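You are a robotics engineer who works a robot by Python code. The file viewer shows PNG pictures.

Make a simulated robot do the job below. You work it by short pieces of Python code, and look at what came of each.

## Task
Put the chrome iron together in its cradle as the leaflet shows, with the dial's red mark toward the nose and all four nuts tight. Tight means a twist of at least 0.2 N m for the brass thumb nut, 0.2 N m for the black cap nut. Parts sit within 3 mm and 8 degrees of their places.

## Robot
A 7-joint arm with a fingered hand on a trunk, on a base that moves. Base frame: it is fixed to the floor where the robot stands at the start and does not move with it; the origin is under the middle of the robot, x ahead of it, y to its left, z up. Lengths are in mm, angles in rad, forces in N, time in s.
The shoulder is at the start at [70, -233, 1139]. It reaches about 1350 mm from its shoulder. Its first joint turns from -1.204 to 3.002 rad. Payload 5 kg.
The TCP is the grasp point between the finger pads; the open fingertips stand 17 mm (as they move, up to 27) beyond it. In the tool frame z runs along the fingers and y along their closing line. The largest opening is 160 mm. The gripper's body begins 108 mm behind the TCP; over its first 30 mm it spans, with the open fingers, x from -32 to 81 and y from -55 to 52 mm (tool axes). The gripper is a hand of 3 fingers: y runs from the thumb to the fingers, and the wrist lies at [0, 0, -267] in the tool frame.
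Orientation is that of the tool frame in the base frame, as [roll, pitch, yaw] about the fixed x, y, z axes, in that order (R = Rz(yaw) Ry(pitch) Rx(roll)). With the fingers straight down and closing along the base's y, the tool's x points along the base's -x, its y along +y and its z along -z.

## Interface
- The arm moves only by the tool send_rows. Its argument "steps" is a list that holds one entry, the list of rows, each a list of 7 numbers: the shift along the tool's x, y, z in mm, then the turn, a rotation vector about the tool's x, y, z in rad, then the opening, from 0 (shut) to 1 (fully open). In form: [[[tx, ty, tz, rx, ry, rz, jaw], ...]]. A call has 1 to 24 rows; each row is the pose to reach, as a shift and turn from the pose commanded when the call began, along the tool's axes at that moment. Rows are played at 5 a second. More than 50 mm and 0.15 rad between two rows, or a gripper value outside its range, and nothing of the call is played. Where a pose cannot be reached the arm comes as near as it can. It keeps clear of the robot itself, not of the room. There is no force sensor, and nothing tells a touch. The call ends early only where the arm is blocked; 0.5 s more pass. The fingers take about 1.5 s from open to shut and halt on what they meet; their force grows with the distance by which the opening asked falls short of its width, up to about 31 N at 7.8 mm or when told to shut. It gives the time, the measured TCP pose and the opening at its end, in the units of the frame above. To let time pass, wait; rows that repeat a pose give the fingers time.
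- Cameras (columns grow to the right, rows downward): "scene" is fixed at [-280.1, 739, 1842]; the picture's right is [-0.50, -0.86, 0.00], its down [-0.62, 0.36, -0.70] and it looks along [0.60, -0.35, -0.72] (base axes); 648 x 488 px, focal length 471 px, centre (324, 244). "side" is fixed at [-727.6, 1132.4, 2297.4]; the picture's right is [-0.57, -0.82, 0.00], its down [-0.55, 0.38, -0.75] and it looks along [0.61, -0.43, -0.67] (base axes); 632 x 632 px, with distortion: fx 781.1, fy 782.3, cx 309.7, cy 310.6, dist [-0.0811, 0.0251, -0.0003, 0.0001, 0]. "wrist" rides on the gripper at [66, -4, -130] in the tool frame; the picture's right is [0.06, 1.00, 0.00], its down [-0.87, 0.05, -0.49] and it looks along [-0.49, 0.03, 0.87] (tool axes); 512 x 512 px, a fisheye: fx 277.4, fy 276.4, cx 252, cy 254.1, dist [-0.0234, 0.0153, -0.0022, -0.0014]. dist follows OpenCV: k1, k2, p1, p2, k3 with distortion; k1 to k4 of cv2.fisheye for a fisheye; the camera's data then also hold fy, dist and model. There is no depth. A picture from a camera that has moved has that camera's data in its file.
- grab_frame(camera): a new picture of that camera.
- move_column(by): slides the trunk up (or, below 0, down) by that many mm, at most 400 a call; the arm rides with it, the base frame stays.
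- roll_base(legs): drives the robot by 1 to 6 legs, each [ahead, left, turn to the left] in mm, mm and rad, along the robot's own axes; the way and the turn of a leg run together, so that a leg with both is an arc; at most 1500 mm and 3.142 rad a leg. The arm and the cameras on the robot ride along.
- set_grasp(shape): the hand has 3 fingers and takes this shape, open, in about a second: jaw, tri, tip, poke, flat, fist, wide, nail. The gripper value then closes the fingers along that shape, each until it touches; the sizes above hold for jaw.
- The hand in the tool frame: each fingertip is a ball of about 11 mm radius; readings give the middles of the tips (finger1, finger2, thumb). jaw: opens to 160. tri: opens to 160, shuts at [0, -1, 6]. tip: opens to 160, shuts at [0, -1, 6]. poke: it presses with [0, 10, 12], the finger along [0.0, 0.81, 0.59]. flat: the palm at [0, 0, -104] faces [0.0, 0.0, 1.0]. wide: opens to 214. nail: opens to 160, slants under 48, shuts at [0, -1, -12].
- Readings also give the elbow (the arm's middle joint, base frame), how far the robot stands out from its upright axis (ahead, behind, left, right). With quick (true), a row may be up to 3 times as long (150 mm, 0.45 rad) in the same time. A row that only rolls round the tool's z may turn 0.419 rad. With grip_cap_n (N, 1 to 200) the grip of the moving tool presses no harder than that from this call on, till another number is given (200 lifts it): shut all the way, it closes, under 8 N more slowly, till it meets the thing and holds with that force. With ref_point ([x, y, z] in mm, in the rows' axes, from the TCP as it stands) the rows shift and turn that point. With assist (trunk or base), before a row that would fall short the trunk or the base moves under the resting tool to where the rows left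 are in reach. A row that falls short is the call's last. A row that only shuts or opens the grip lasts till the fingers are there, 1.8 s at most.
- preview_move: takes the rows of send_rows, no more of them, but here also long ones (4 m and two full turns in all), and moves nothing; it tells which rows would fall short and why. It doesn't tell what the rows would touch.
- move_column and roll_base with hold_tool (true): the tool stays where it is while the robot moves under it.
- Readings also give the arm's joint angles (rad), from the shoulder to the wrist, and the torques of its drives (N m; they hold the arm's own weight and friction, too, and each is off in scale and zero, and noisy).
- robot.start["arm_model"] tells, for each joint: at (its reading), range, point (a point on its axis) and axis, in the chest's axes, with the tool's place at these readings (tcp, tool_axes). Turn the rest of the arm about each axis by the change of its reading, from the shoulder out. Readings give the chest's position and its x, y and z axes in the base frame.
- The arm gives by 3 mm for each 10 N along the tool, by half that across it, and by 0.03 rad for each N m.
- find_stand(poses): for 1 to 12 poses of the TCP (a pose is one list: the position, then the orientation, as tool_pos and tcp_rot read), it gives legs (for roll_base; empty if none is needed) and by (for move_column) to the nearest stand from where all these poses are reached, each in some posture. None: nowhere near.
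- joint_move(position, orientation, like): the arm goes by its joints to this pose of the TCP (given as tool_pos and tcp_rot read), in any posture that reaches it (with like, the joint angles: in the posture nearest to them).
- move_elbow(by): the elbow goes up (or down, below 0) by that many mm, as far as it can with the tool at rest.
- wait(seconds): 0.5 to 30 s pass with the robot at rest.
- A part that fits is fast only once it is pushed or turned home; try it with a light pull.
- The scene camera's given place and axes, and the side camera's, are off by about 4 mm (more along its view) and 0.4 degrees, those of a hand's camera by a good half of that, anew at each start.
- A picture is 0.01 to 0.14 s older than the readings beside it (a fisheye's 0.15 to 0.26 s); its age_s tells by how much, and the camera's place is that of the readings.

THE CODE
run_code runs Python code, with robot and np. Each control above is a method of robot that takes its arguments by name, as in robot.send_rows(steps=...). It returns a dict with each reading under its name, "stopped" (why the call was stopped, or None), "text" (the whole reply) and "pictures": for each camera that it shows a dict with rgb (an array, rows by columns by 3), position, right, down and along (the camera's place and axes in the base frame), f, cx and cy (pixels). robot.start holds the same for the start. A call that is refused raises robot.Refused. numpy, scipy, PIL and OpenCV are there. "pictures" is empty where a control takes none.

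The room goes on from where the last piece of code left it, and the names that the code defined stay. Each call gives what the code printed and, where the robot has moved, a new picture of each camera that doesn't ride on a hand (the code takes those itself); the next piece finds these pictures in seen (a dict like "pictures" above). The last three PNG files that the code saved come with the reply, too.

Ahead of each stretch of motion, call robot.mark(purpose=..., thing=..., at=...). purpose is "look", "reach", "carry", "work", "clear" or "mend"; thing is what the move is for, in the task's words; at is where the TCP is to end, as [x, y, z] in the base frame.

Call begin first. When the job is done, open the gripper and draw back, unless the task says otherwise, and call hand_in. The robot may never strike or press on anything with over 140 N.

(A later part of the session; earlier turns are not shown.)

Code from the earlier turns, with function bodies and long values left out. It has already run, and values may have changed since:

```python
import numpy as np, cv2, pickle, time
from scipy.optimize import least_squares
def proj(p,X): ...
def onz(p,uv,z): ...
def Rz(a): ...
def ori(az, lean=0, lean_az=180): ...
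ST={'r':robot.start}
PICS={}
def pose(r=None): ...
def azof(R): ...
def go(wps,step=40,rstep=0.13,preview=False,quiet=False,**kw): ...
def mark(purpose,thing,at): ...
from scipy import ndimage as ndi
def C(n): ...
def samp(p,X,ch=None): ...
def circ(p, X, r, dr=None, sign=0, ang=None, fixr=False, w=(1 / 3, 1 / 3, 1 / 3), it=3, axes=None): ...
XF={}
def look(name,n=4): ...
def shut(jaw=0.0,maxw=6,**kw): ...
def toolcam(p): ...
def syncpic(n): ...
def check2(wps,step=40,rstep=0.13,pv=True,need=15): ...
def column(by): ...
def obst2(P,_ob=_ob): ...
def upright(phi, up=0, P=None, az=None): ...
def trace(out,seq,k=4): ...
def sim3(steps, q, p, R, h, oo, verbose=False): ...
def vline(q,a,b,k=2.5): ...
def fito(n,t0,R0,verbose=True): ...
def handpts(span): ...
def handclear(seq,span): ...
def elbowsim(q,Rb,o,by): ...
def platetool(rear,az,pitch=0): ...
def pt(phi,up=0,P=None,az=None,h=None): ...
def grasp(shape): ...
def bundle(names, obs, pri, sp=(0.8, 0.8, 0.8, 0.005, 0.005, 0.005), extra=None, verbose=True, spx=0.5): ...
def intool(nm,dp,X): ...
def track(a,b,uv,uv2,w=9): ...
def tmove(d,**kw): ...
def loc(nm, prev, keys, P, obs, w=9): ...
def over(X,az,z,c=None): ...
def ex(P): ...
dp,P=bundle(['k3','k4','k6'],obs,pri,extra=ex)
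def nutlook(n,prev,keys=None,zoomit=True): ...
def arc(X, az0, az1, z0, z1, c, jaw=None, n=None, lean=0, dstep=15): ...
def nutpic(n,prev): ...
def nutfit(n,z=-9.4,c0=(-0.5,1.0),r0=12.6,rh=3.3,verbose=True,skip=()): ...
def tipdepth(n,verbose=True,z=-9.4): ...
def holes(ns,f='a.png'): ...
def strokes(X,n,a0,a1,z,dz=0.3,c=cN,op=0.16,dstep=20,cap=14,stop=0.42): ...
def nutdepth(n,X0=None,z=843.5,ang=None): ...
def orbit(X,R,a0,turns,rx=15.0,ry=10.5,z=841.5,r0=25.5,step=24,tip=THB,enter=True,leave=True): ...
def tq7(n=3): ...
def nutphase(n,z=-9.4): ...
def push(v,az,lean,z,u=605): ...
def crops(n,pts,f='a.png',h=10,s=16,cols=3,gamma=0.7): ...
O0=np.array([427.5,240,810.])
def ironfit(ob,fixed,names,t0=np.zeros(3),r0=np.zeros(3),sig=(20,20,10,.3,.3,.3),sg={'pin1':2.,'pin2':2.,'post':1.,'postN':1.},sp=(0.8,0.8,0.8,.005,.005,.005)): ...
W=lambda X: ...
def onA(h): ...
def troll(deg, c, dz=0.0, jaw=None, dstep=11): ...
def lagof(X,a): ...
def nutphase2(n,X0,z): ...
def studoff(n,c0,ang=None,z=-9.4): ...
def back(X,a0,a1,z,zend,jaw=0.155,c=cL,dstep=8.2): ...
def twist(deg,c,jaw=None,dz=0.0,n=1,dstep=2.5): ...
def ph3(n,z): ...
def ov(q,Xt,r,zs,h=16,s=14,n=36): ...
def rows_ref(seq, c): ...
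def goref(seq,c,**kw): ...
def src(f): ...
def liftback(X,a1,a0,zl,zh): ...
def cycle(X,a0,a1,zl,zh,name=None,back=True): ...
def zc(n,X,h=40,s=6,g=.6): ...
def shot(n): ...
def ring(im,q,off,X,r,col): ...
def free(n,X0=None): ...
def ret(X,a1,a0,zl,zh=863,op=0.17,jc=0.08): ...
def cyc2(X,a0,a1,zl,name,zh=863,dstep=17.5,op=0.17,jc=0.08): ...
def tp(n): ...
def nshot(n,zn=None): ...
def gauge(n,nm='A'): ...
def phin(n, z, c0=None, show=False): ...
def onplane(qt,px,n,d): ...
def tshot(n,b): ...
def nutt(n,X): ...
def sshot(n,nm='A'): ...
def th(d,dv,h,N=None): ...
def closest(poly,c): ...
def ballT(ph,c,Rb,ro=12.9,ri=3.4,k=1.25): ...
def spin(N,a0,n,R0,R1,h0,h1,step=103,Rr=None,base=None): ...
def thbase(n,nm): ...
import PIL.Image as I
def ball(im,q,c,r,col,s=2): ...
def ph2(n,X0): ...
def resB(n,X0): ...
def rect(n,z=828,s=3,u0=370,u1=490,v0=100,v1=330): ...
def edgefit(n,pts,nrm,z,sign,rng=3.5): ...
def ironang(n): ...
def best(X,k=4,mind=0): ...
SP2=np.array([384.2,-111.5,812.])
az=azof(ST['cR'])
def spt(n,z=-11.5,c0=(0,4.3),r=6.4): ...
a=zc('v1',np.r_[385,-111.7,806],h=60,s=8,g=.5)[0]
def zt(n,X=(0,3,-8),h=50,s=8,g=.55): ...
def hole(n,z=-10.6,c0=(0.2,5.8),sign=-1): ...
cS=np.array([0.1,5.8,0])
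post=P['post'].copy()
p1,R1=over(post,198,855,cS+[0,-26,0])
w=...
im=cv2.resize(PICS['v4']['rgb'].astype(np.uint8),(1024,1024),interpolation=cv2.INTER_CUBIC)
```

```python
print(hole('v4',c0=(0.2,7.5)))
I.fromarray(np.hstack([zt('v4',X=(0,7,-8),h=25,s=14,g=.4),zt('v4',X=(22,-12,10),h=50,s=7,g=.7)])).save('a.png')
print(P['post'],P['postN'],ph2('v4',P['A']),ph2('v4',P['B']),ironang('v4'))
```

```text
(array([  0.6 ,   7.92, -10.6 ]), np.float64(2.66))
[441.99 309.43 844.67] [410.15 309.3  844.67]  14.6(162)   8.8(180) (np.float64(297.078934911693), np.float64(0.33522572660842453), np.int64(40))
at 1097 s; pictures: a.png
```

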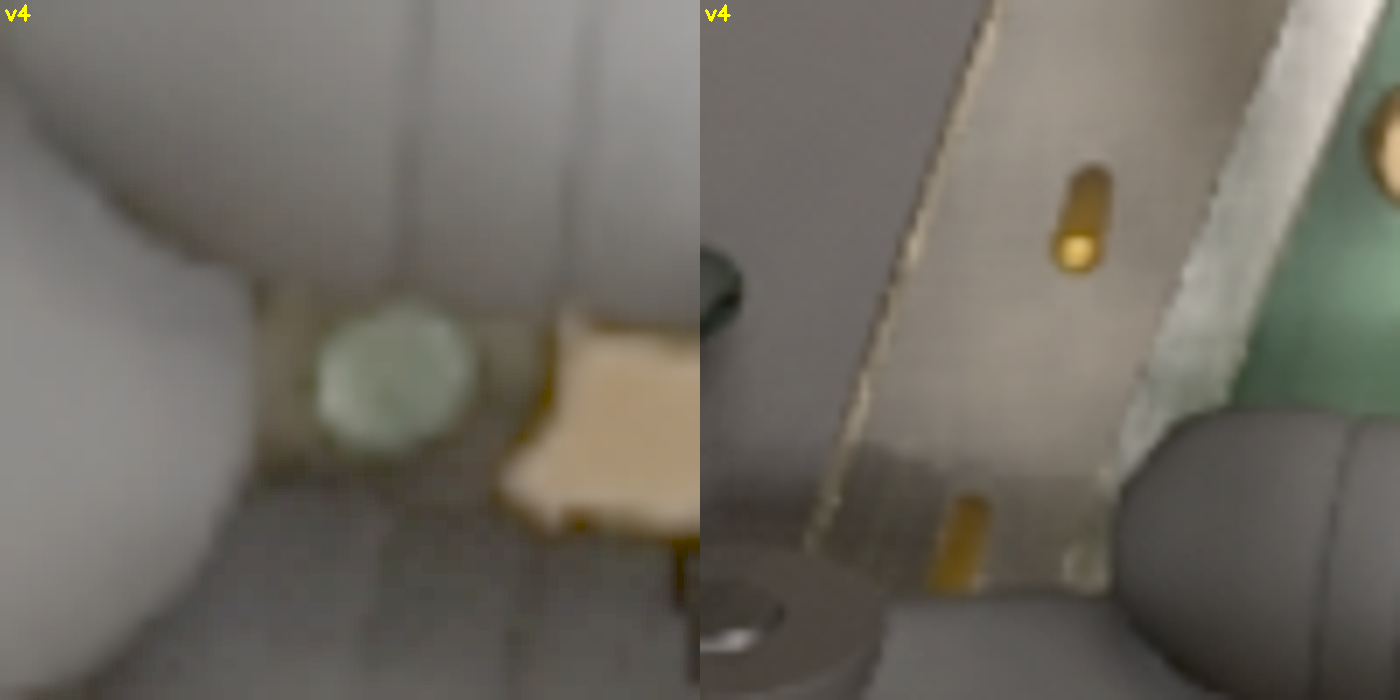

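```python
def blob(n,X,h=6,w=(.4,.4,.2),frac=.6,sign=1,uv=None):
    # centroid of the bright (or dark) spot near the projection of X
    u=np.ravel(proj(C(n),np.array(X,float))) if uv is None else np.array(uv,float); im=PICS[n]['rgb'].astype(float)@np.array(w)*sign
    for it in range(3):
        g=np.arange(-h,h+.01,.25); A_,B_=np.meshgrid(g,g); v=ndi.map_coordinates(im,[u[1]+B_,u[0]+A_],order=3); m=np.hypot(A_,B_)<=h
        lo=np.median(v[m&(np.hypot(A_,B_)>h*.7)]); hi=v[m].max(); wt=np.clip(v-(lo+frac*(hi-lo)),0,None)*m
        u=u+[(wt*A_).sum()/wt.sum(),(wt*B_).sum()/wt.sum()]; h=max(3.5,h*.8)
    return u
def showpts(n,d,h=12,s=14,cols=4,g=.7,f='a.png'):
    ims=[]
    for k,u in d.items():
        x0,y0=int(round(u[0]))-h,int(round(u[1]))-h
        im=np.array(I.fromarray(PICS[n]['rgb'].astype(np.uint8)).crop((x0,y0,x0+2*h,y0+2*h)).resize((2*h*s,2*h*s),I.BICUBIC)); im=np.ascontiguousarray((255*(im/255.)**g).astype(np.uint8))
        cv2.drawMarker(im,(int((u[0]-x0+.5)*s),int((u[1]-y0+.5)*s)),(255,0,0),0,14,1); cv2.putText(im,'%s %d,%d'%(k,x0,y0),(5,20),0,0.6,(255,255,0),2); ims.append(im)
    while len(ims)%cols: ims.append(ims[0]*0)
    I.fromarray(np.vstack([np.hstack(ims[i:i+cols]) for i in range(0,len(ims),cols)])).save(f)
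n='v4'; q=C(n); ob={}
ob['postN']=blob(n,P['postN'])
for k in 'AB':
    X,r,e=circ(q,np.r_[P[k][:2],841.7],12.5,dr=3,sign=-1,w=(.6,.4,-1),it=5); ob[k]=np.ravel(proj(q,X+[0,0,1.5]))
for k in ['rear','pin1','pin2']: ob[k]=np.ravel(proj(q,P[k]))
ob['post']=np.ravel(proj(q,P['post'])); ob['postb']=np.ravel(proj(q,np.r_[P['post'][:2],821])); ob['postNb']=np.ravel(proj(q,np.r_[P['postN'][:2],821]))
print(ob,np.ravel(proj(q,P['postN']))); showpts(n,ob,cols=5,s=12)
```

```text
{'postN': array([232.46, 182.15]), 'A': array([114.56, 220.99]), 'B': array([133.6 , 128.21]), 'rear': array([110.66, 273.03]), 'pin1': array([ 89.23, 164.63]), 'pin2': array([ 56.15, 154.38]), 'post': array([212.94, 234.26]), 'postb': array([217.6 , 217.99]), 'postNb': array([234.96, 171.56])} [232.4  181.61]
at 1097 s; pictures: a.png
```

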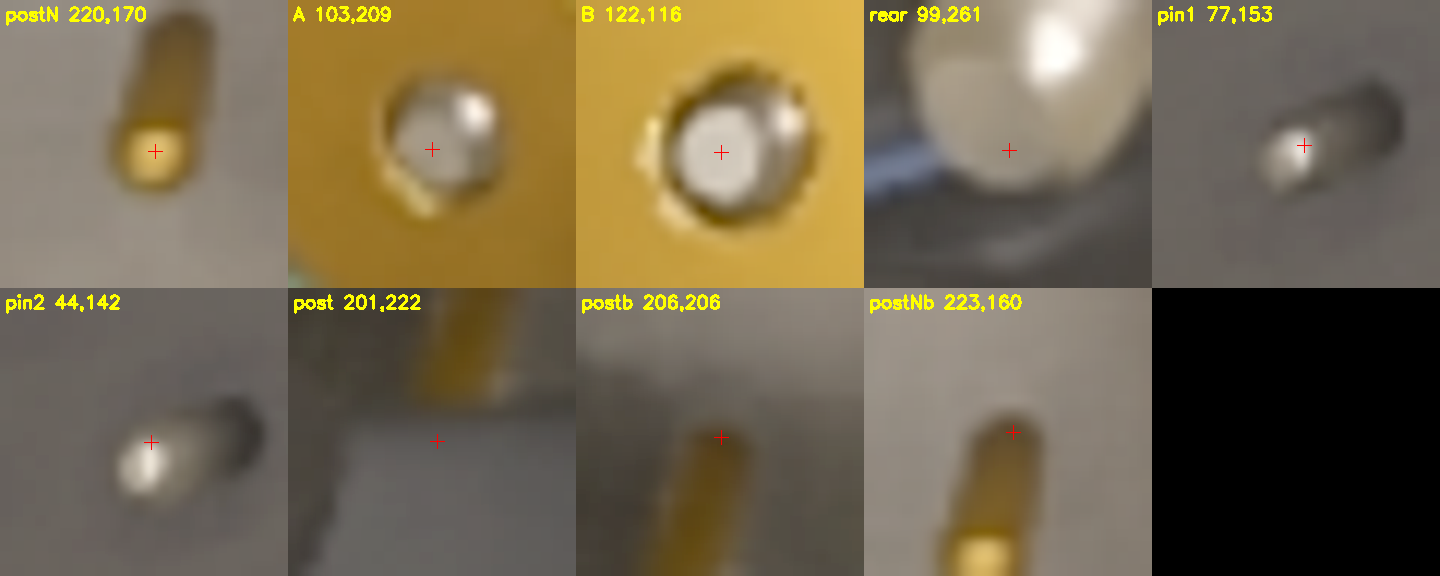

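```python
def shiftfit(n,ob,sig=(3,3,1.0,.02)):
    q=C(n)
    def T(x,X): return O0+x[:3]+Rz(np.degrees(x[3]))@(np.array(X)-O0)
    s=least_squares(lambda x:np.concatenate([(np.ravel(proj(q,T(x,P[k])))-u)/.4 for k,u in ob.items()]+[x/np.array(sig)]),np.zeros(4),x_scale=[1,1,1,.01])
    print('shift',s.x[:3].round(2),'rot %.2f'%np.degrees(s.x[3]),'res',(s.fun[:-4]*.4).round(1)); return lambda X:T(s.x,X)
Tf=shiftfit('v4',{k:ob[k] for k in ['postN','A','B']})
pn=onz(C('v4'),ob['postN'],Tf(P['postN'])[2])[0]; pf=pn+Tf(P['post'])-Tf(P['postN']); print(pn,pf)
syncpic('v4'); R1=ST['cR']; cS=np.array([0.5,8.4,1.0])
p1=pf-R1@cS
go([(p1+[0,0,6]-R1@[0,-8,0],R1,0.),(p1+[0,0,3.2],R1,0.)],quiet=True,grip_cap_n=2)
look('v5',2); print(pose()[0]-ST['cp'],ST['r']['fingertips'])
H=hole('v5',c0=(0.4,8.4)); print(H)
I.fromarray(np.hstack([zt('v5',X=(0,7,-8),h=25,s=14,g=.4),zt('v5',X=(18,6,5),h=50,s=7,g=.6)])).save('a.png')
```

```text
shift [-0.55 -0.4   0.94] rot -0.49 res [-0.7 -0.2  0.1  0.7  0.6 -0.5]
[410.15 309.39 845.61] [442.   309.25 845.61]
[0.64 0.43 1.49] [[15.2, 2.7, -12.4], [-15.1, 3.6, -11.8], [0.0, -9.4, -14.1]]
(array([  0.58,   7.9 , -10.6 ]), np.float64(2.65))
at 1098 s; pictures: scene, side, a.png
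```

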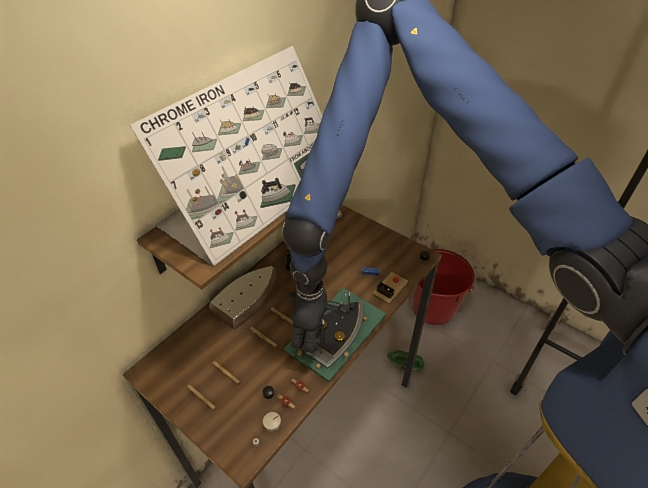

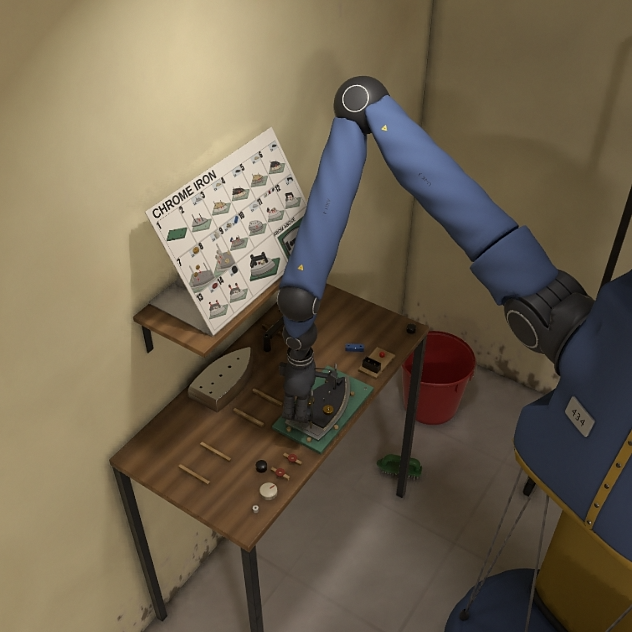

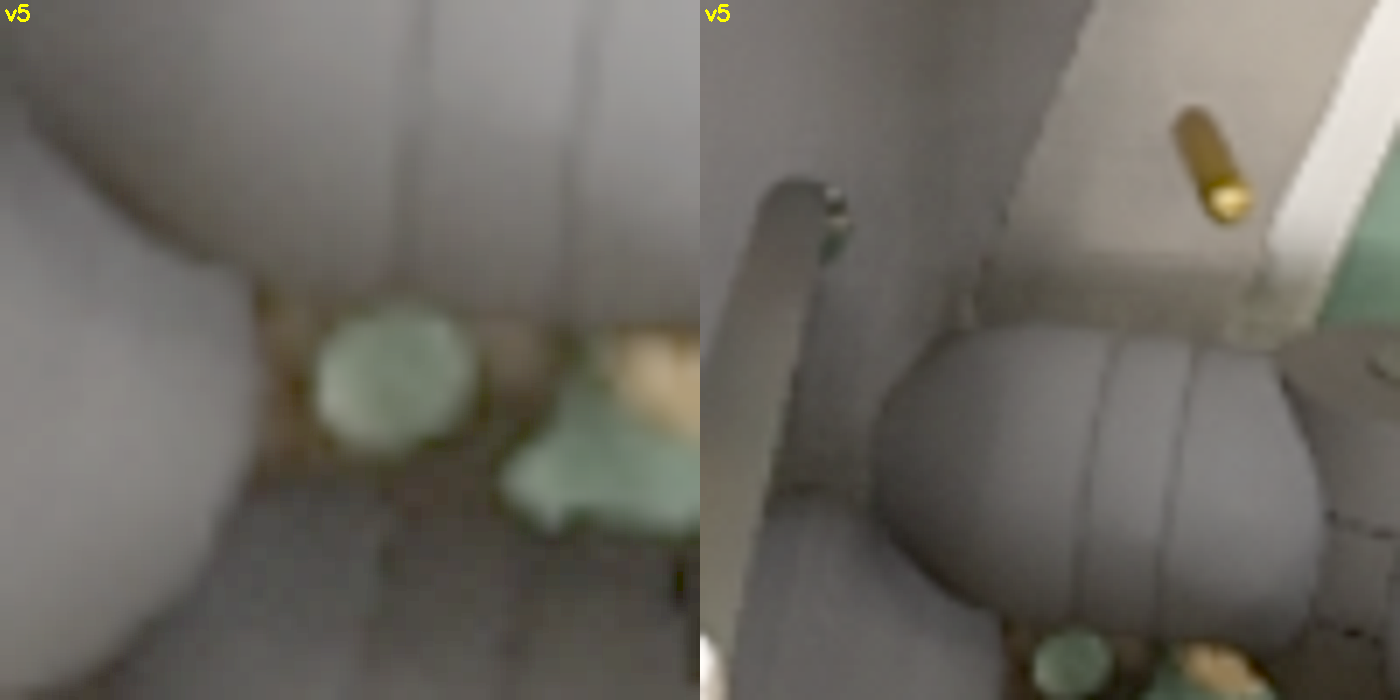

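```python
def edgepts(n,c,r,z,dr,sign,ang=None):
    qt=toolcam(PICS[n]); a=np.radians(np.arange(0,360,7.5) if ang is None else ang); rs=np.linspace(r-dr,r+dr,61); d=np.c_[np.cos(a),np.sin(a),0*a]
    X=np.r_[c[:2],z]+rs[None,:,None]*d[:,None,:]; y=np.log(samp(qt,X).astype(float).mean(-1)+2); g=sign*ndi.gaussian_filter1d(y,3,axis=1,order=1); k=g.argmax(1)
    return np.r_[c[:2],z]+rs[k][:,None]*d,g.max(1)
def tiltfit(n,c0,z=-10.6,sign=-1,r0=2.6):
    qt=toolcam(PICS[n]); c=hole(n,z,c0,sign)[0]; E,g=edgepts(n,c,r0,z,1.1,sign); o=qt['position']
    def f(x):
        nn=np.array([x[3],x[4],-1.]); cc=np.r_[x[:2],z]; t=((cc-o)@nn)/((E-o)@nn); Y=o+t[:,None]*(E-o); return np.linalg.norm(Y-cc,axis=1)-x[2]
    s=least_squares(f,[c[0],c[1],r0,0,0],loss='soft_l1',f_scale=.08); print(n,'c',s.x[:2].round(2),'r %.2f'%s.x[2],'tilt toward x,y',np.degrees(np.arctan(s.x[3:])).round(1),'rms %.2f'%s.fun.std())
tiltfit('v1',(1,2),sign=1); tiltfit('v2',(.2,5.8)); tiltfit('v3',(.2,6)); tiltfit('v4',(.5,7.9)); tiltfit('v5',(.5,7.9))
I.fromarray(np.hstack([zt(n,X=(0,7,-8),h=22,s=11,g=.35) for n in ['v2','v3','v5']])).save('a.png')
```

```text
v1 c [0.47 1.99] r 2.39 tilt toward x,y [ 4.3 -6.6] rms 0.15
v2 c [0.19 5.87] r 3.02 tilt toward x,y [-6.6  3.4] rms 0.13
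v3 c [0.37 6.12] r 2.88 tilt toward x,y [0.8 2.5] rms 0.14
v4 c [0.55 7.98] r 2.84 tilt toward x,y [4.1 9.4] rms 0.14
v5 c [0.51 8.  ] r 2.89 tilt toward x,y [1.4 5.3] rms 0.14
at 1098 s; pictures: a.png
```

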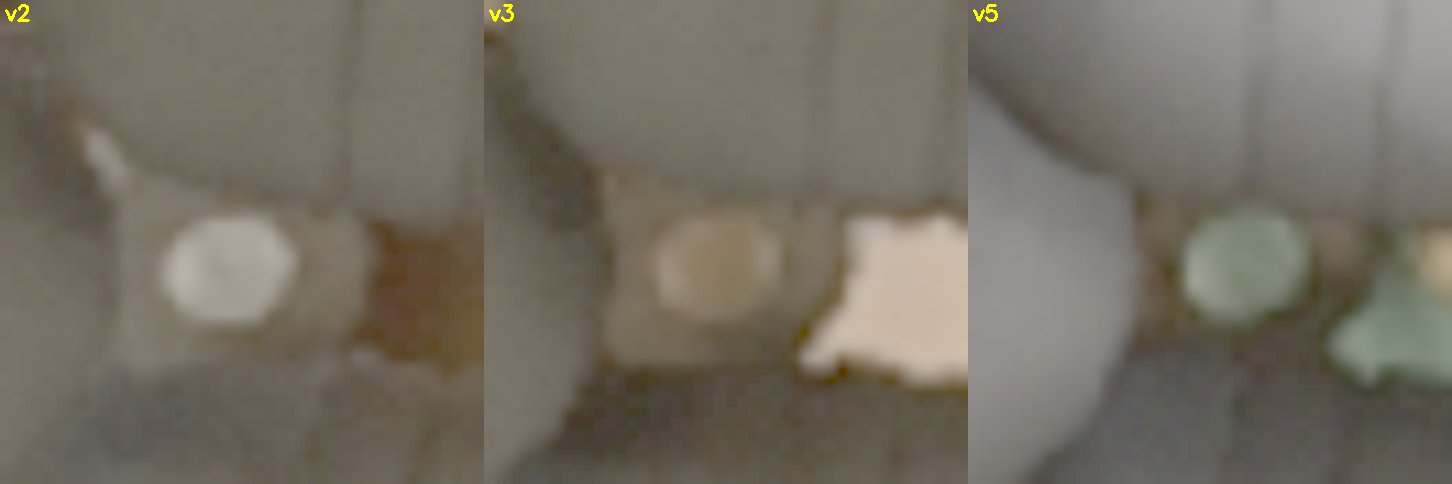

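```python
def nutob(n,ks='AB'):
    q=C(n); o={}
    for k in ks:
        X,r,e=circ(q,np.r_[P[k][:2],841.7],12.5,dr=3,sign=-1,w=(.6,.4,-1),it=5); o[k]=np.ravel(proj(q,X+[0,0,1.5]))
    return o
n='v5'; ob=nutob(n); q=C(n)
X,r,e=circ(q,P['postN']-[0,0,.6],1.9,dr=1.5,sign=-1,w=(.6,.4,-1),it=5); ob['postN']=blob(n,P['postN'],frac=.45); print(X,r,np.ravel(proj(q,X+[0,0,.6])),ob['postN'])
Tf=shiftfit(n,ob); pn=onz(q,ob['postN'],Tf(P['postN'])[2])[0]; pf=pn+Tf(P['post'])-Tf(P['postN']); p,R=tp(n); print(pn,pf,'tool',R.T@(pf-p))
showpts(n,ob,cols=3,s=12)
```

```text
[411.27 309.66 844.07] 1.2786989431974323 [288.61 187.42] [288.28 186.9 ]
shift [ 0.   -0.69  1.72] rot -0.43 res [-0.   0.2  0.4  0.  -0.4 -0.3]
[410.72 308.99 846.38] [442.56 308.88 846.39] tool [0.84 7.67 4.91]
at 1098 s; pictures: a.png
```

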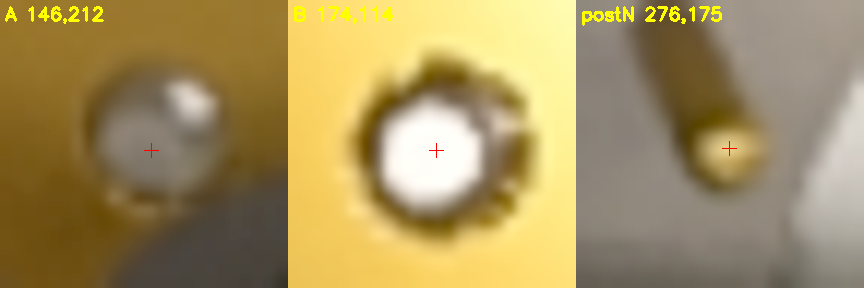

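```python
R1=ST['cR']; p1=ST['cp'].copy()
go([(p1+R1@[0.3,0,3],R1,0.),(p1+R1@[0.3,0,6],R1,0.),(p1+R1@[0.3,0,9],R1,0.),(p1+R1@[0.3,0,11.5],R1,0.)],quiet=True)
look('v6',2); print(pose()[0]-ST['cp'],ST['r']['fingertips'],hole('v6',c0=(0.4,8)))
I.fromarray(np.hstack([zt('v6',X=(0,7,-8),h=25,s=14,g=.4),zt('v6',X=(18,6,5),h=50,s=7,g=.6)])).save('a.png')
```

```text
[ 0.55 -0.66  1.99] [[15.5, 5.4, -11.7], [-15.1, 6.2, -11.7], [-0.1, -8.2, -14.6]] (array([  0.87,   9.73, -10.6 ]), np.float64(2.58))
at 1101 s; pictures: scene, side, a.png
```

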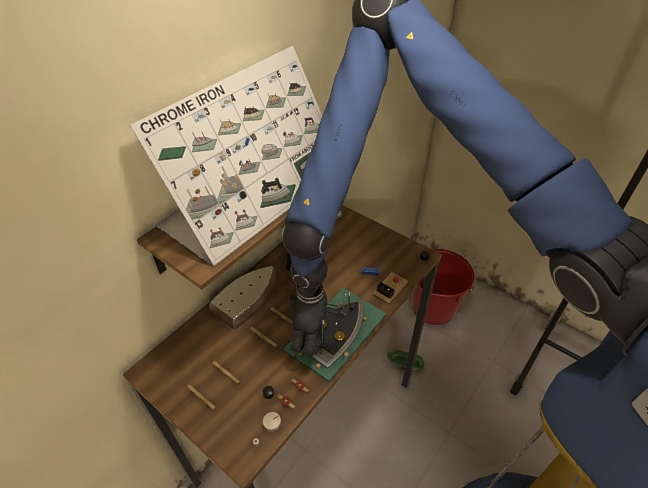

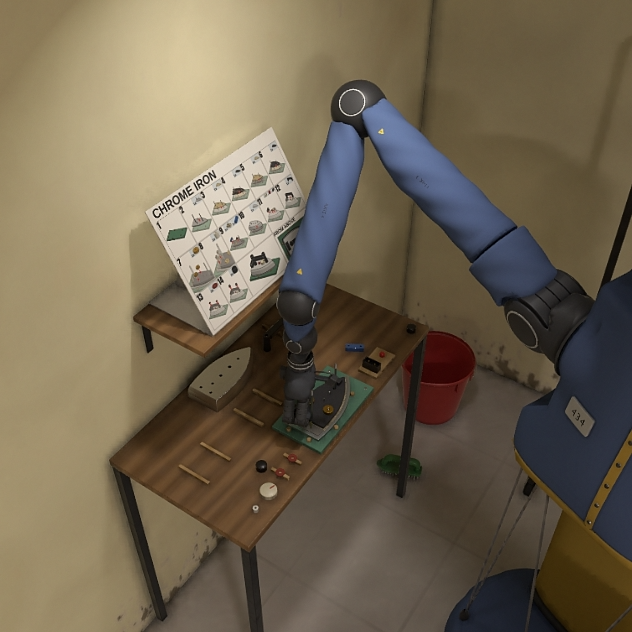

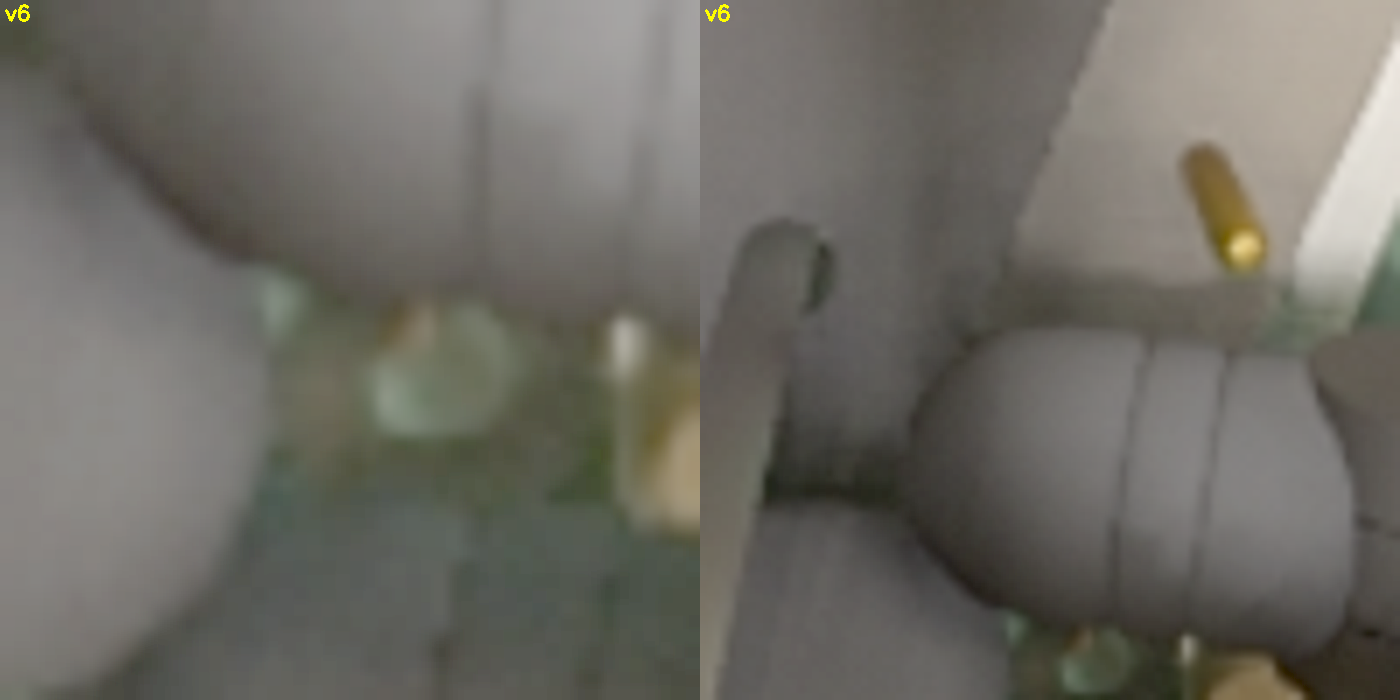

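```python
mark('clear','white ceramic spacer',ST['cp']+[0,0,30])
go([(None,None,0.13)],quiet=True)
look('v7',2); print(pose()[0]-ST['cp'],ST['r']['fingertips'])
I.fromarray(np.hstack([zt('v7',X=(10,7,5),h=60,s=6,g=.55)])).save('a.png')
```

```text
[ 0.49 -0.53  1.99] [[14.7, 20.7, -12.0], [-14.3, 21.4, -12.3], [0.1, -21.8, -12.5]]
at 1103 s; pictures: scene, side, a.png
```

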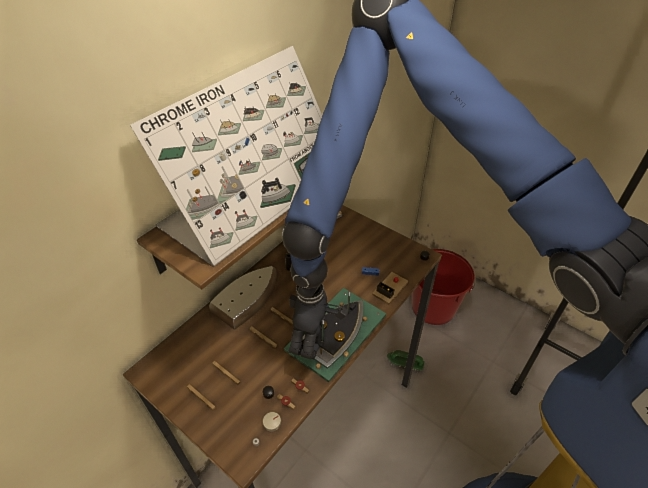

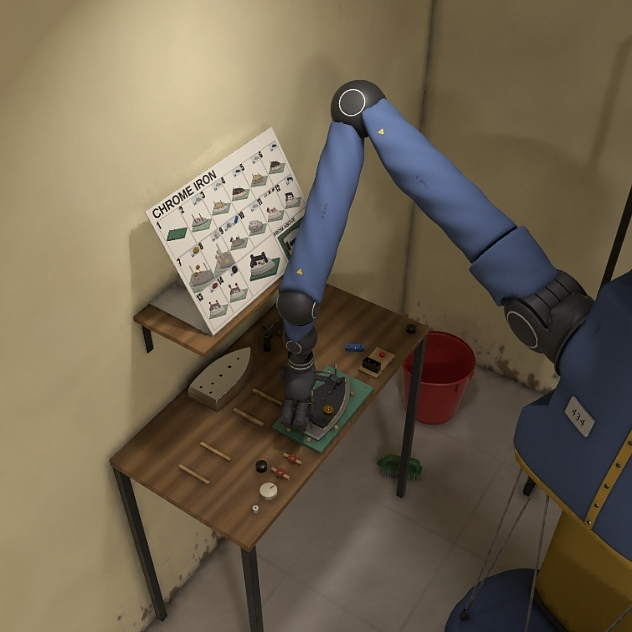

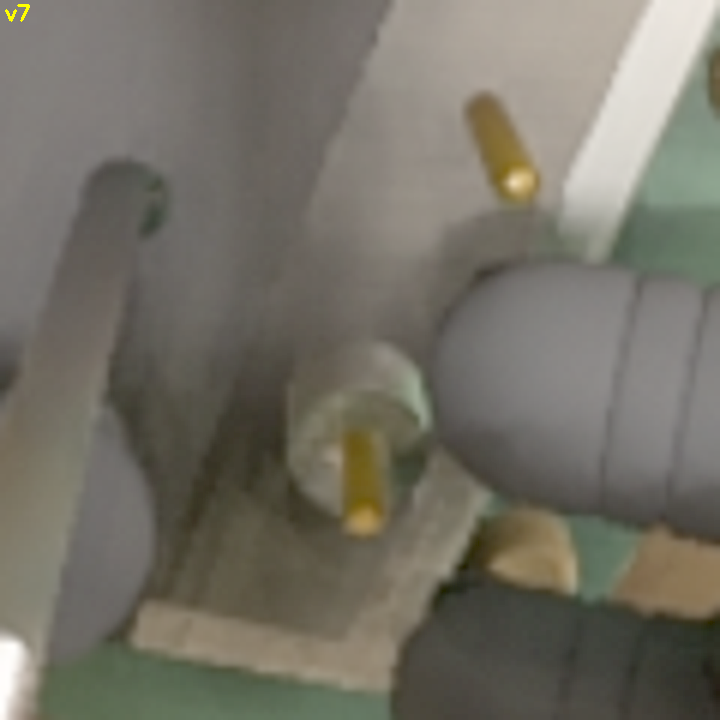

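```python
syncpic('v7'); p0=ST['cp'].copy(); R0=ST['cR']; SP1=np.array([392.6,559.5,811.5]); cS=np.array([-0.3,4.2,0])
p1,R1=over(SP1,222,832,cS)
w=[(p0+[0,0,16],R0,.16),(p0+R0@[0,60,-32],R0,.16),(np.r_[402,480,862],ori(212),.16),(p1,R1,.16)]
print(check2(w+[(p1-[0,0,32],R1,.16)]))
mark('reach','white ceramic spacer',p1-[0,0,32])
go(w,quiet=True)
look('v8',2); print(pose()[0]-ST['cp'],azof(pose()[1]),ST['r']['fingertips'],ST['r']['joint angles'])
for z in [810,812]: print(circ(C('v8'),np.r_[SP1[:2],z],6.4,dr=3.5,sign=-1,it=6)[:2])
im=cv2.resize(PICS['v8']['rgb'].astype(np.uint8),(1024,1024),interpolation=cv2.INTER_CUBIC); I.fromarray((255*(im/255.)**.8).astype(np.uint8)).save('v8.png')
```

```text
sim q [-0.95  2.37  0.23  2.02 -0.62  0.07  1.4 ] elb [ 467.  311. 1503.] err 0.0 {'shelf': 69, 'studs': 32, 'leaflet': 72} margin 0.19 j2
11 rows: every row is in reach
True
[-1.91  2.3  -0.7 ] 221.85931401379898 [[14.6, 22.5, -11.8], [-15.3, 22.7, -11.9], [0.3, -25.3, -12.6]] [-0.885, 2.361, 0.23, 2.04, -0.665, 0.108, 1.405]
(array([391.54, 559.78, 810.  ]), np.float64(6.54104283854932))
(array([390.94, 559.15, 812.  ]), np.float64(6.45453268505239))
at 1106 s; pictures: scene, side, v8.png
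```

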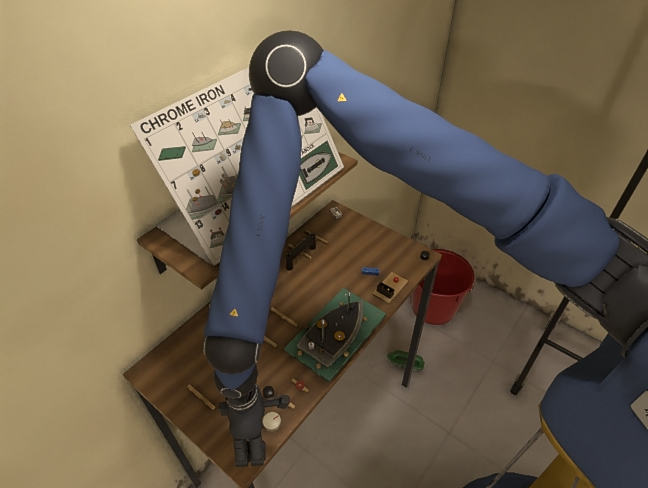

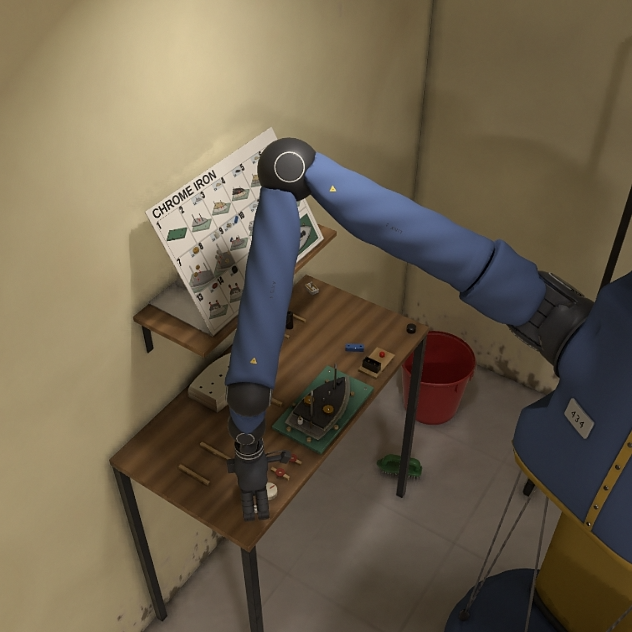

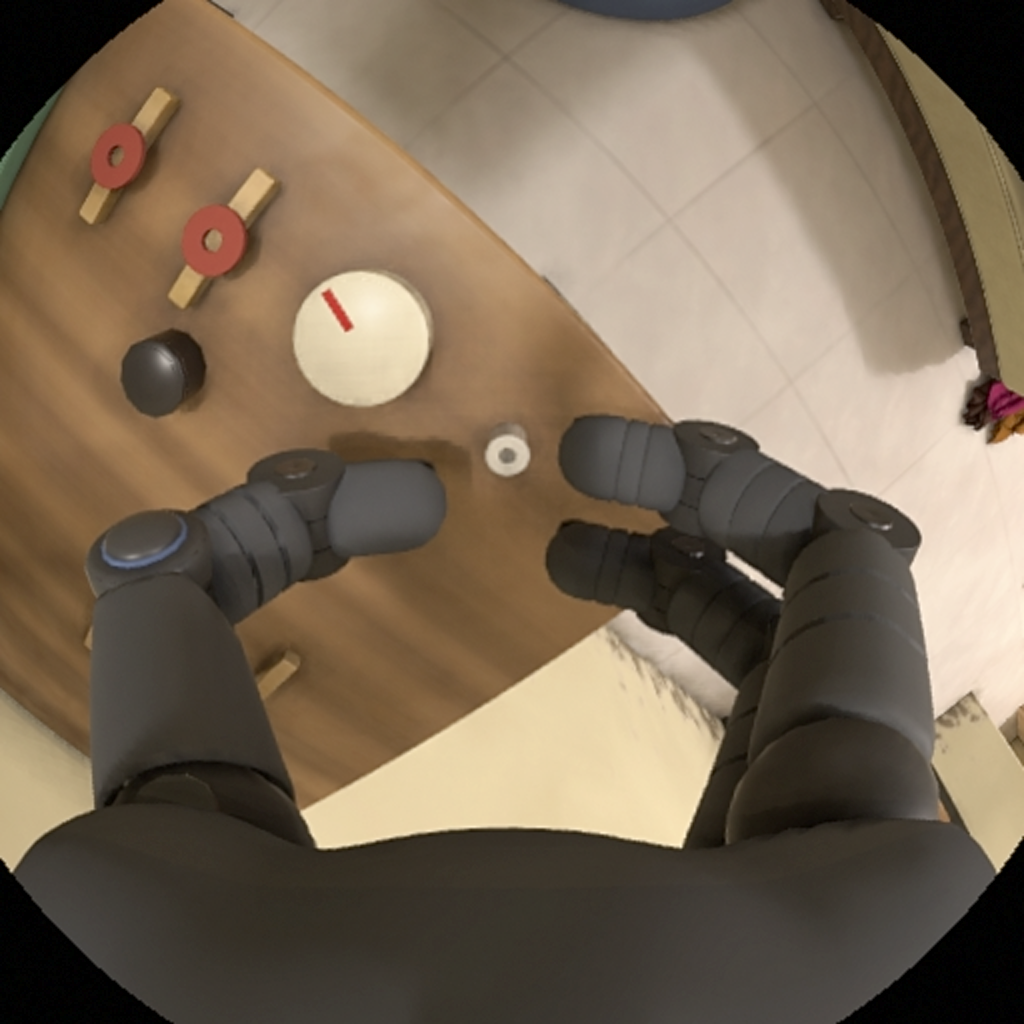

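```python
syncpic('v8'); SP1=np.array([391.2,559.45,811.]); az=azof(ST['cR'])
p1,R1=over(SP1,az,799.3,cS)
go([(np.r_[p1[:2],812],R1,.16),(np.r_[p1[:2],803],R1,.16),(p1,R1,.16)],quiet=True)
look('v9',2); print(pose()[0]-ST['cp'],ST['r']['fingertips'],ST['r']['joint torques']); H=spt('v9',-11)
I.fromarray(zt('v9',s=7)).save('a.png')
```

```text
[ 0.79 -0.4  -0.8 ] [[14.6, 22.5, -11.8], [-15.3, 22.7, -11.9], [0.3, -25.3, -12.6]] [41.36, 17.35, 10.91, -3.35, -0.12, 0.0, 0.08]
v9 outer [ -0.83   4.32 -11.  ] 6.49 hole [ -0.94   4.2  -11.  ] 2.48
at 1107 s; pictures: scene, side, a.png
```

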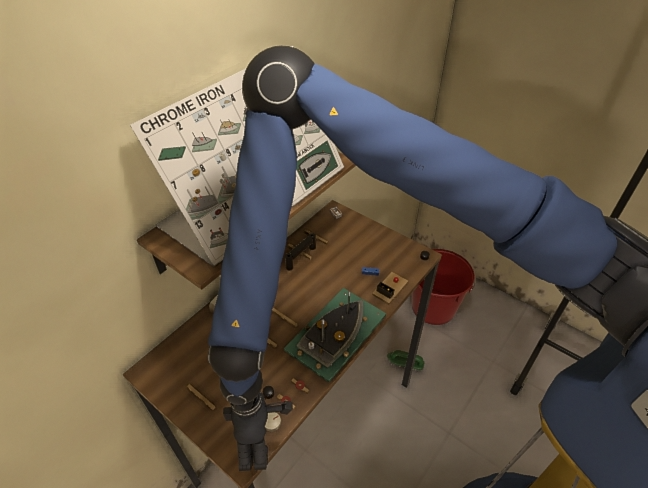

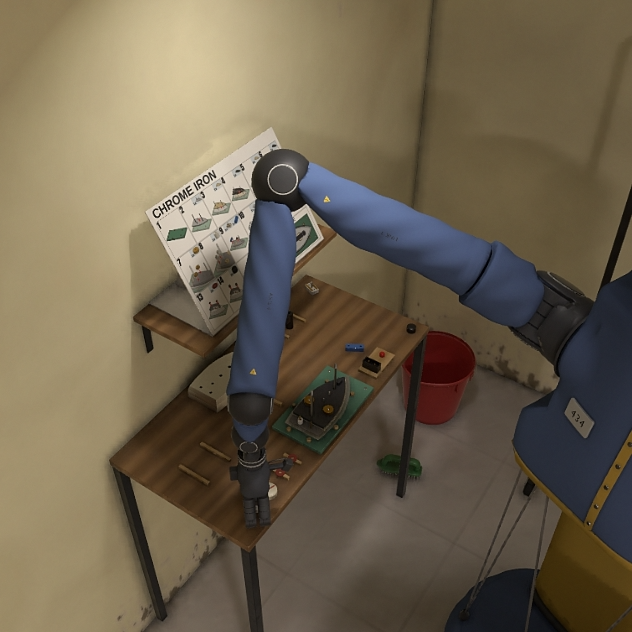

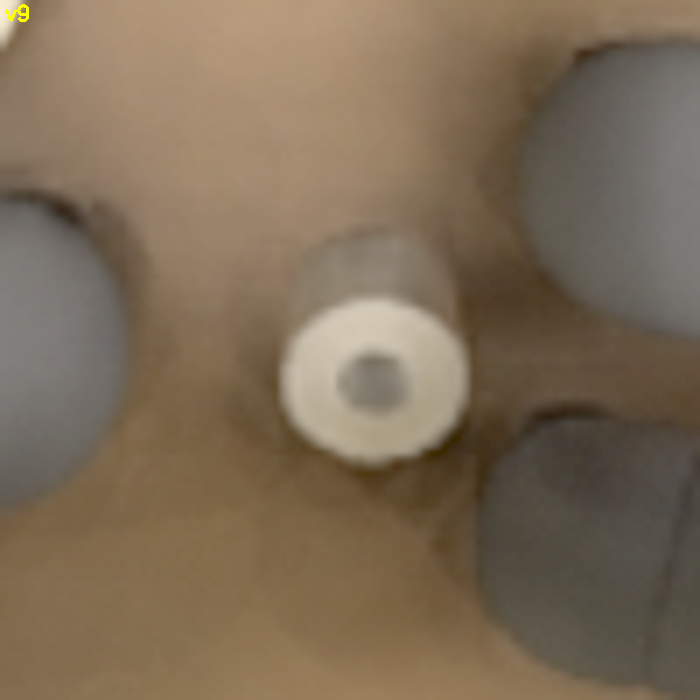

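```python
go([(None,None,0.)],quiet=True,grip_cap_n=2.5); print(ST['r']['fingertips'],ST['r']['opening'])
look('v10',2); print(ST['r']['fingertips']); H0=hole('v10',-11.5,c0=(-.2,5.8)); print(H0)
p0=ST['cp'].copy(); R0=ST['cR']; cS=np.array([0.1,6.5,0])
p1,R1=over(P['postN'],168,870,cS+[0,-27,0])
w=[(p0+[0,0,8],R0,0.),(p0+[0,0,18],R0,0.),(p0+[0,-25,55],ori(215),0.),(p1+R1@[0,70,-2],ori(172),0.),(p1,R1,0.)]
ok=check2(w)
if ok:
    mark('carry','white ceramic spacer',np.r_[P['postN'][:2],840])
    go(w,quiet=True)
    look('v11',3); print(pose()[0]-ST['cp'],azof(pose()[1]),ST['r']['fingertips'],ST['r']['joint angles'])
    im=cv2.resize(PICS['v11']['rgb'].astype(np.uint8),(1024,1024),interpolation=cv2.INTER_CUBIC); I.fromarray((255*(im/255.)**.7).astype(np.uint8)).save('v11.png')
    I.fromarray(np.hstack([zt(n,X=(0,7,-8),h=25,s=12,g=.4) for n in ['v10','v11']])).save('a.png')
```

```text
[[15.3, 8.4, -12.3], [-15.3, 6.5, -12.0], [-0.1, -11.6, -13.6]] 0.0
[[15.3, 7.7, -12.5], [-15.6, 5.7, -11.7], [-0.4, -11.3, -12.8]]
(array([  1.01,   6.34, -11.5 ]), np.float64(2.81))
sim q [-0.23  2.04 -0.36  2.31 -0.83 -0.02  2.06] elb [ 472.   21. 1518.] err 0.0 {'shelf': 84, 'studs': 47, 'leaflet': 86} margin 0.20 j2
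12 rows: every row is in reach
[ 0.71 -2.14 -1.  ] 168.0585770510147 [[14.3, 6.6, -12.3], [-15.6, 5.7, -11.7], [-0.4, -11.3, -12.8]] [-0.232, 2.033, -0.358, 2.307, -0.827, -0.04, 2.058]
at 1113 s; pictures: scene, side, v11.png, a.png
```

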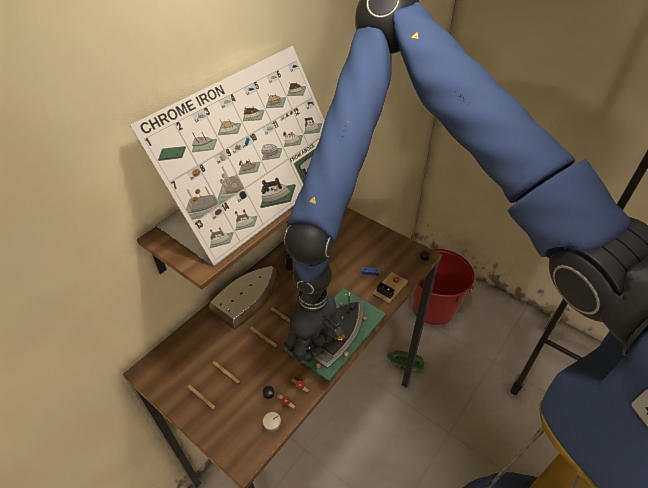

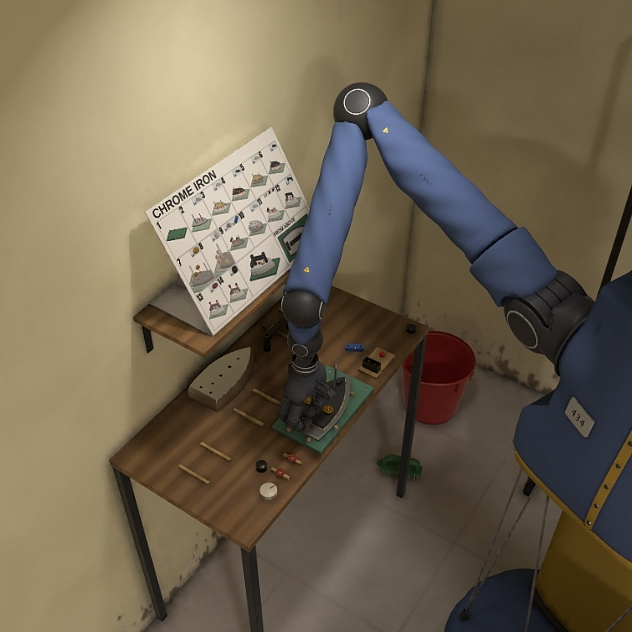

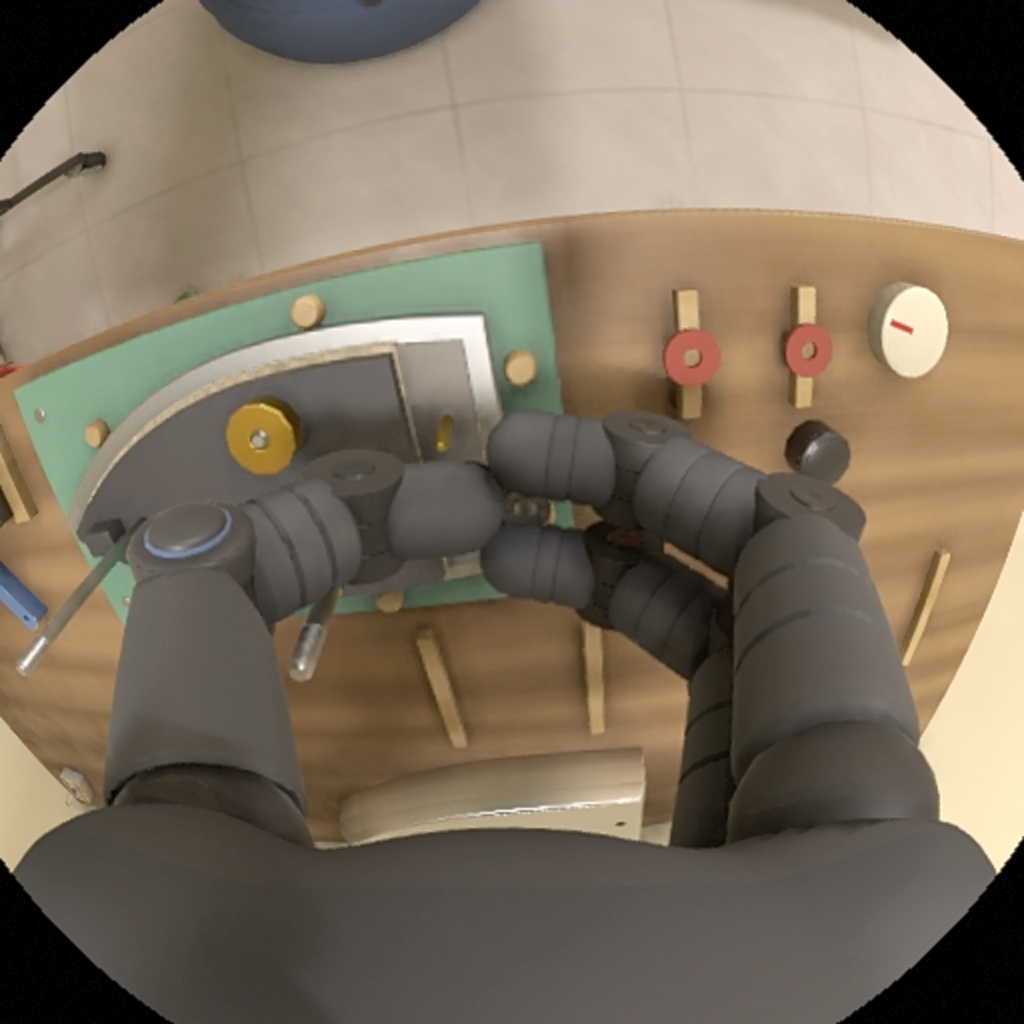

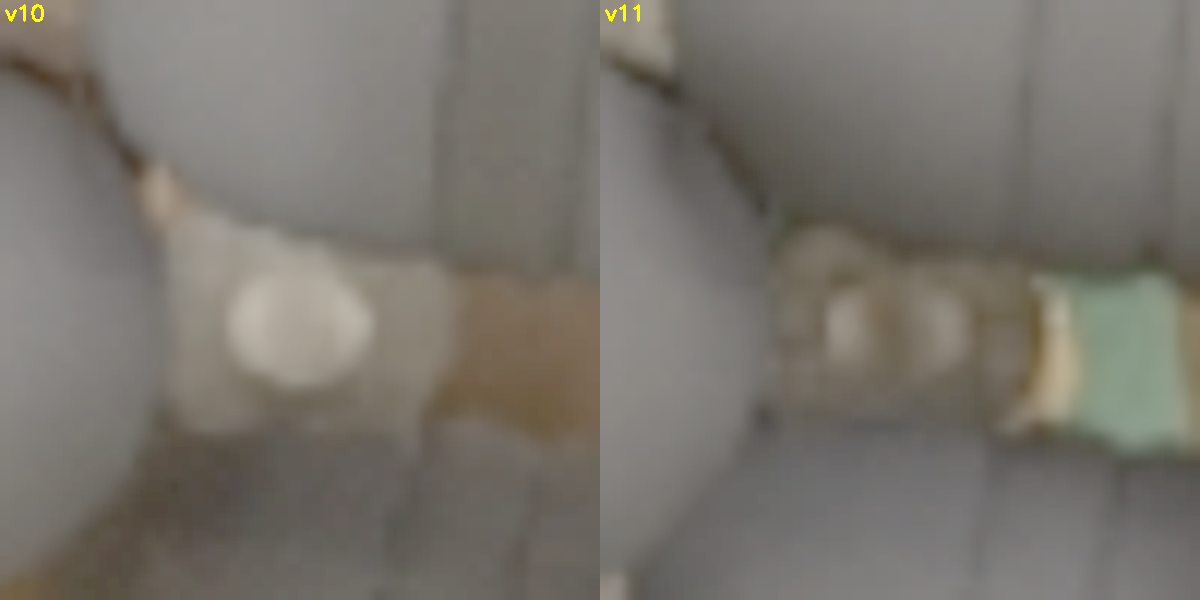

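```python
n='v11'; q=C(n); ob=nutob(n,'B')
ob['postN']=blob(n,P['postN'],w=(.6,.4,-.8),frac=.5,h=5)
ob2=dict(ob); ob2['pp']=np.ravel(proj(q,P['postN'])); ob2['rear']=np.ravel(proj(q,P['rear'])); ob2['front']=np.ravel(proj(q,P['front']))
for k in ['pegRN','pegSN']: ob2[k]=np.ravel(proj(q,XF[k])); print(k,XF[k])
print(ob2); showpts(n,ob2,cols=4,s=14)
```

```text
pegRN [398.23 336.17 815.34]
pegSN [364.99 266.69 815.07]
{'B': array([128.67, 220.25]), 'postN': array([220.13, 221.88]), 'pp': array([219.13, 221.97]), 'rear': array([150.17, 336.83]), 'front': array([ 11.83, 336.19]), 'pegRN': array([259.13, 183.87]), 'pegSN': array([151.48, 156.07])}
at 1113 s; pictures: a.png
```

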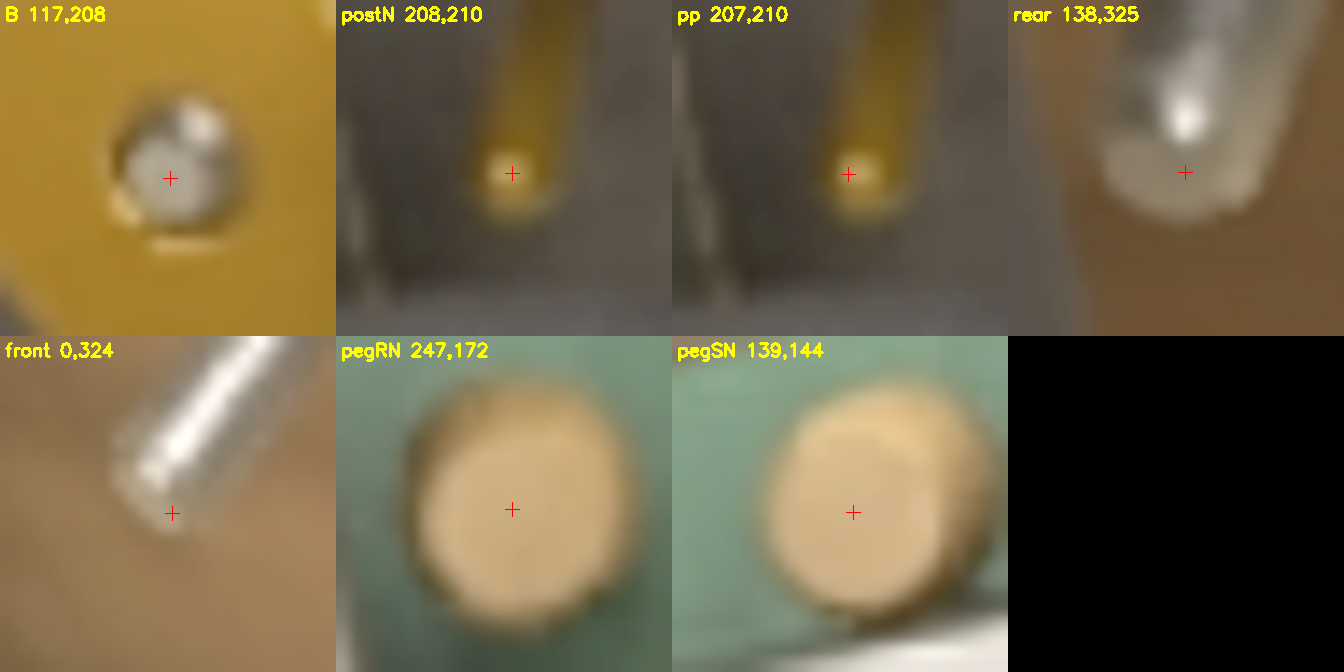

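```python
pn=onz(C('v11'),[220.2,222.1],844.9)[0]; print(pn)
syncpic('v11'); R1=ST['cR']; cS=np.array([0.5,6.3,1.0]); p1=pn-R1@cS
go([(p1+[0,0,10]+R1@[0,6,0],R1,0.),(p1+[0,0,4],R1,0.)],quiet=True)
look('v12',3); print(pose()[0]-ST['cp'],ST['r']['fingertips'])
im=cv2.resize(PICS['v12']['rgb'].astype(np.uint8),(1024,1024),interpolation=cv2.INTER_CUBIC); I.fromarray((255*(im/255.)**.7).astype(np.uint8)).save('v12.png')
```

```text
[410.24 309.96 844.9 ]
[ 0.47 -1.58  0.31] [[14.3, 6.6, -12.3], [-15.6, 5.7, -11.7], [-0.4, -11.3, -12.8]]
at 1114 s; pictures: scene, side, v12.png
```

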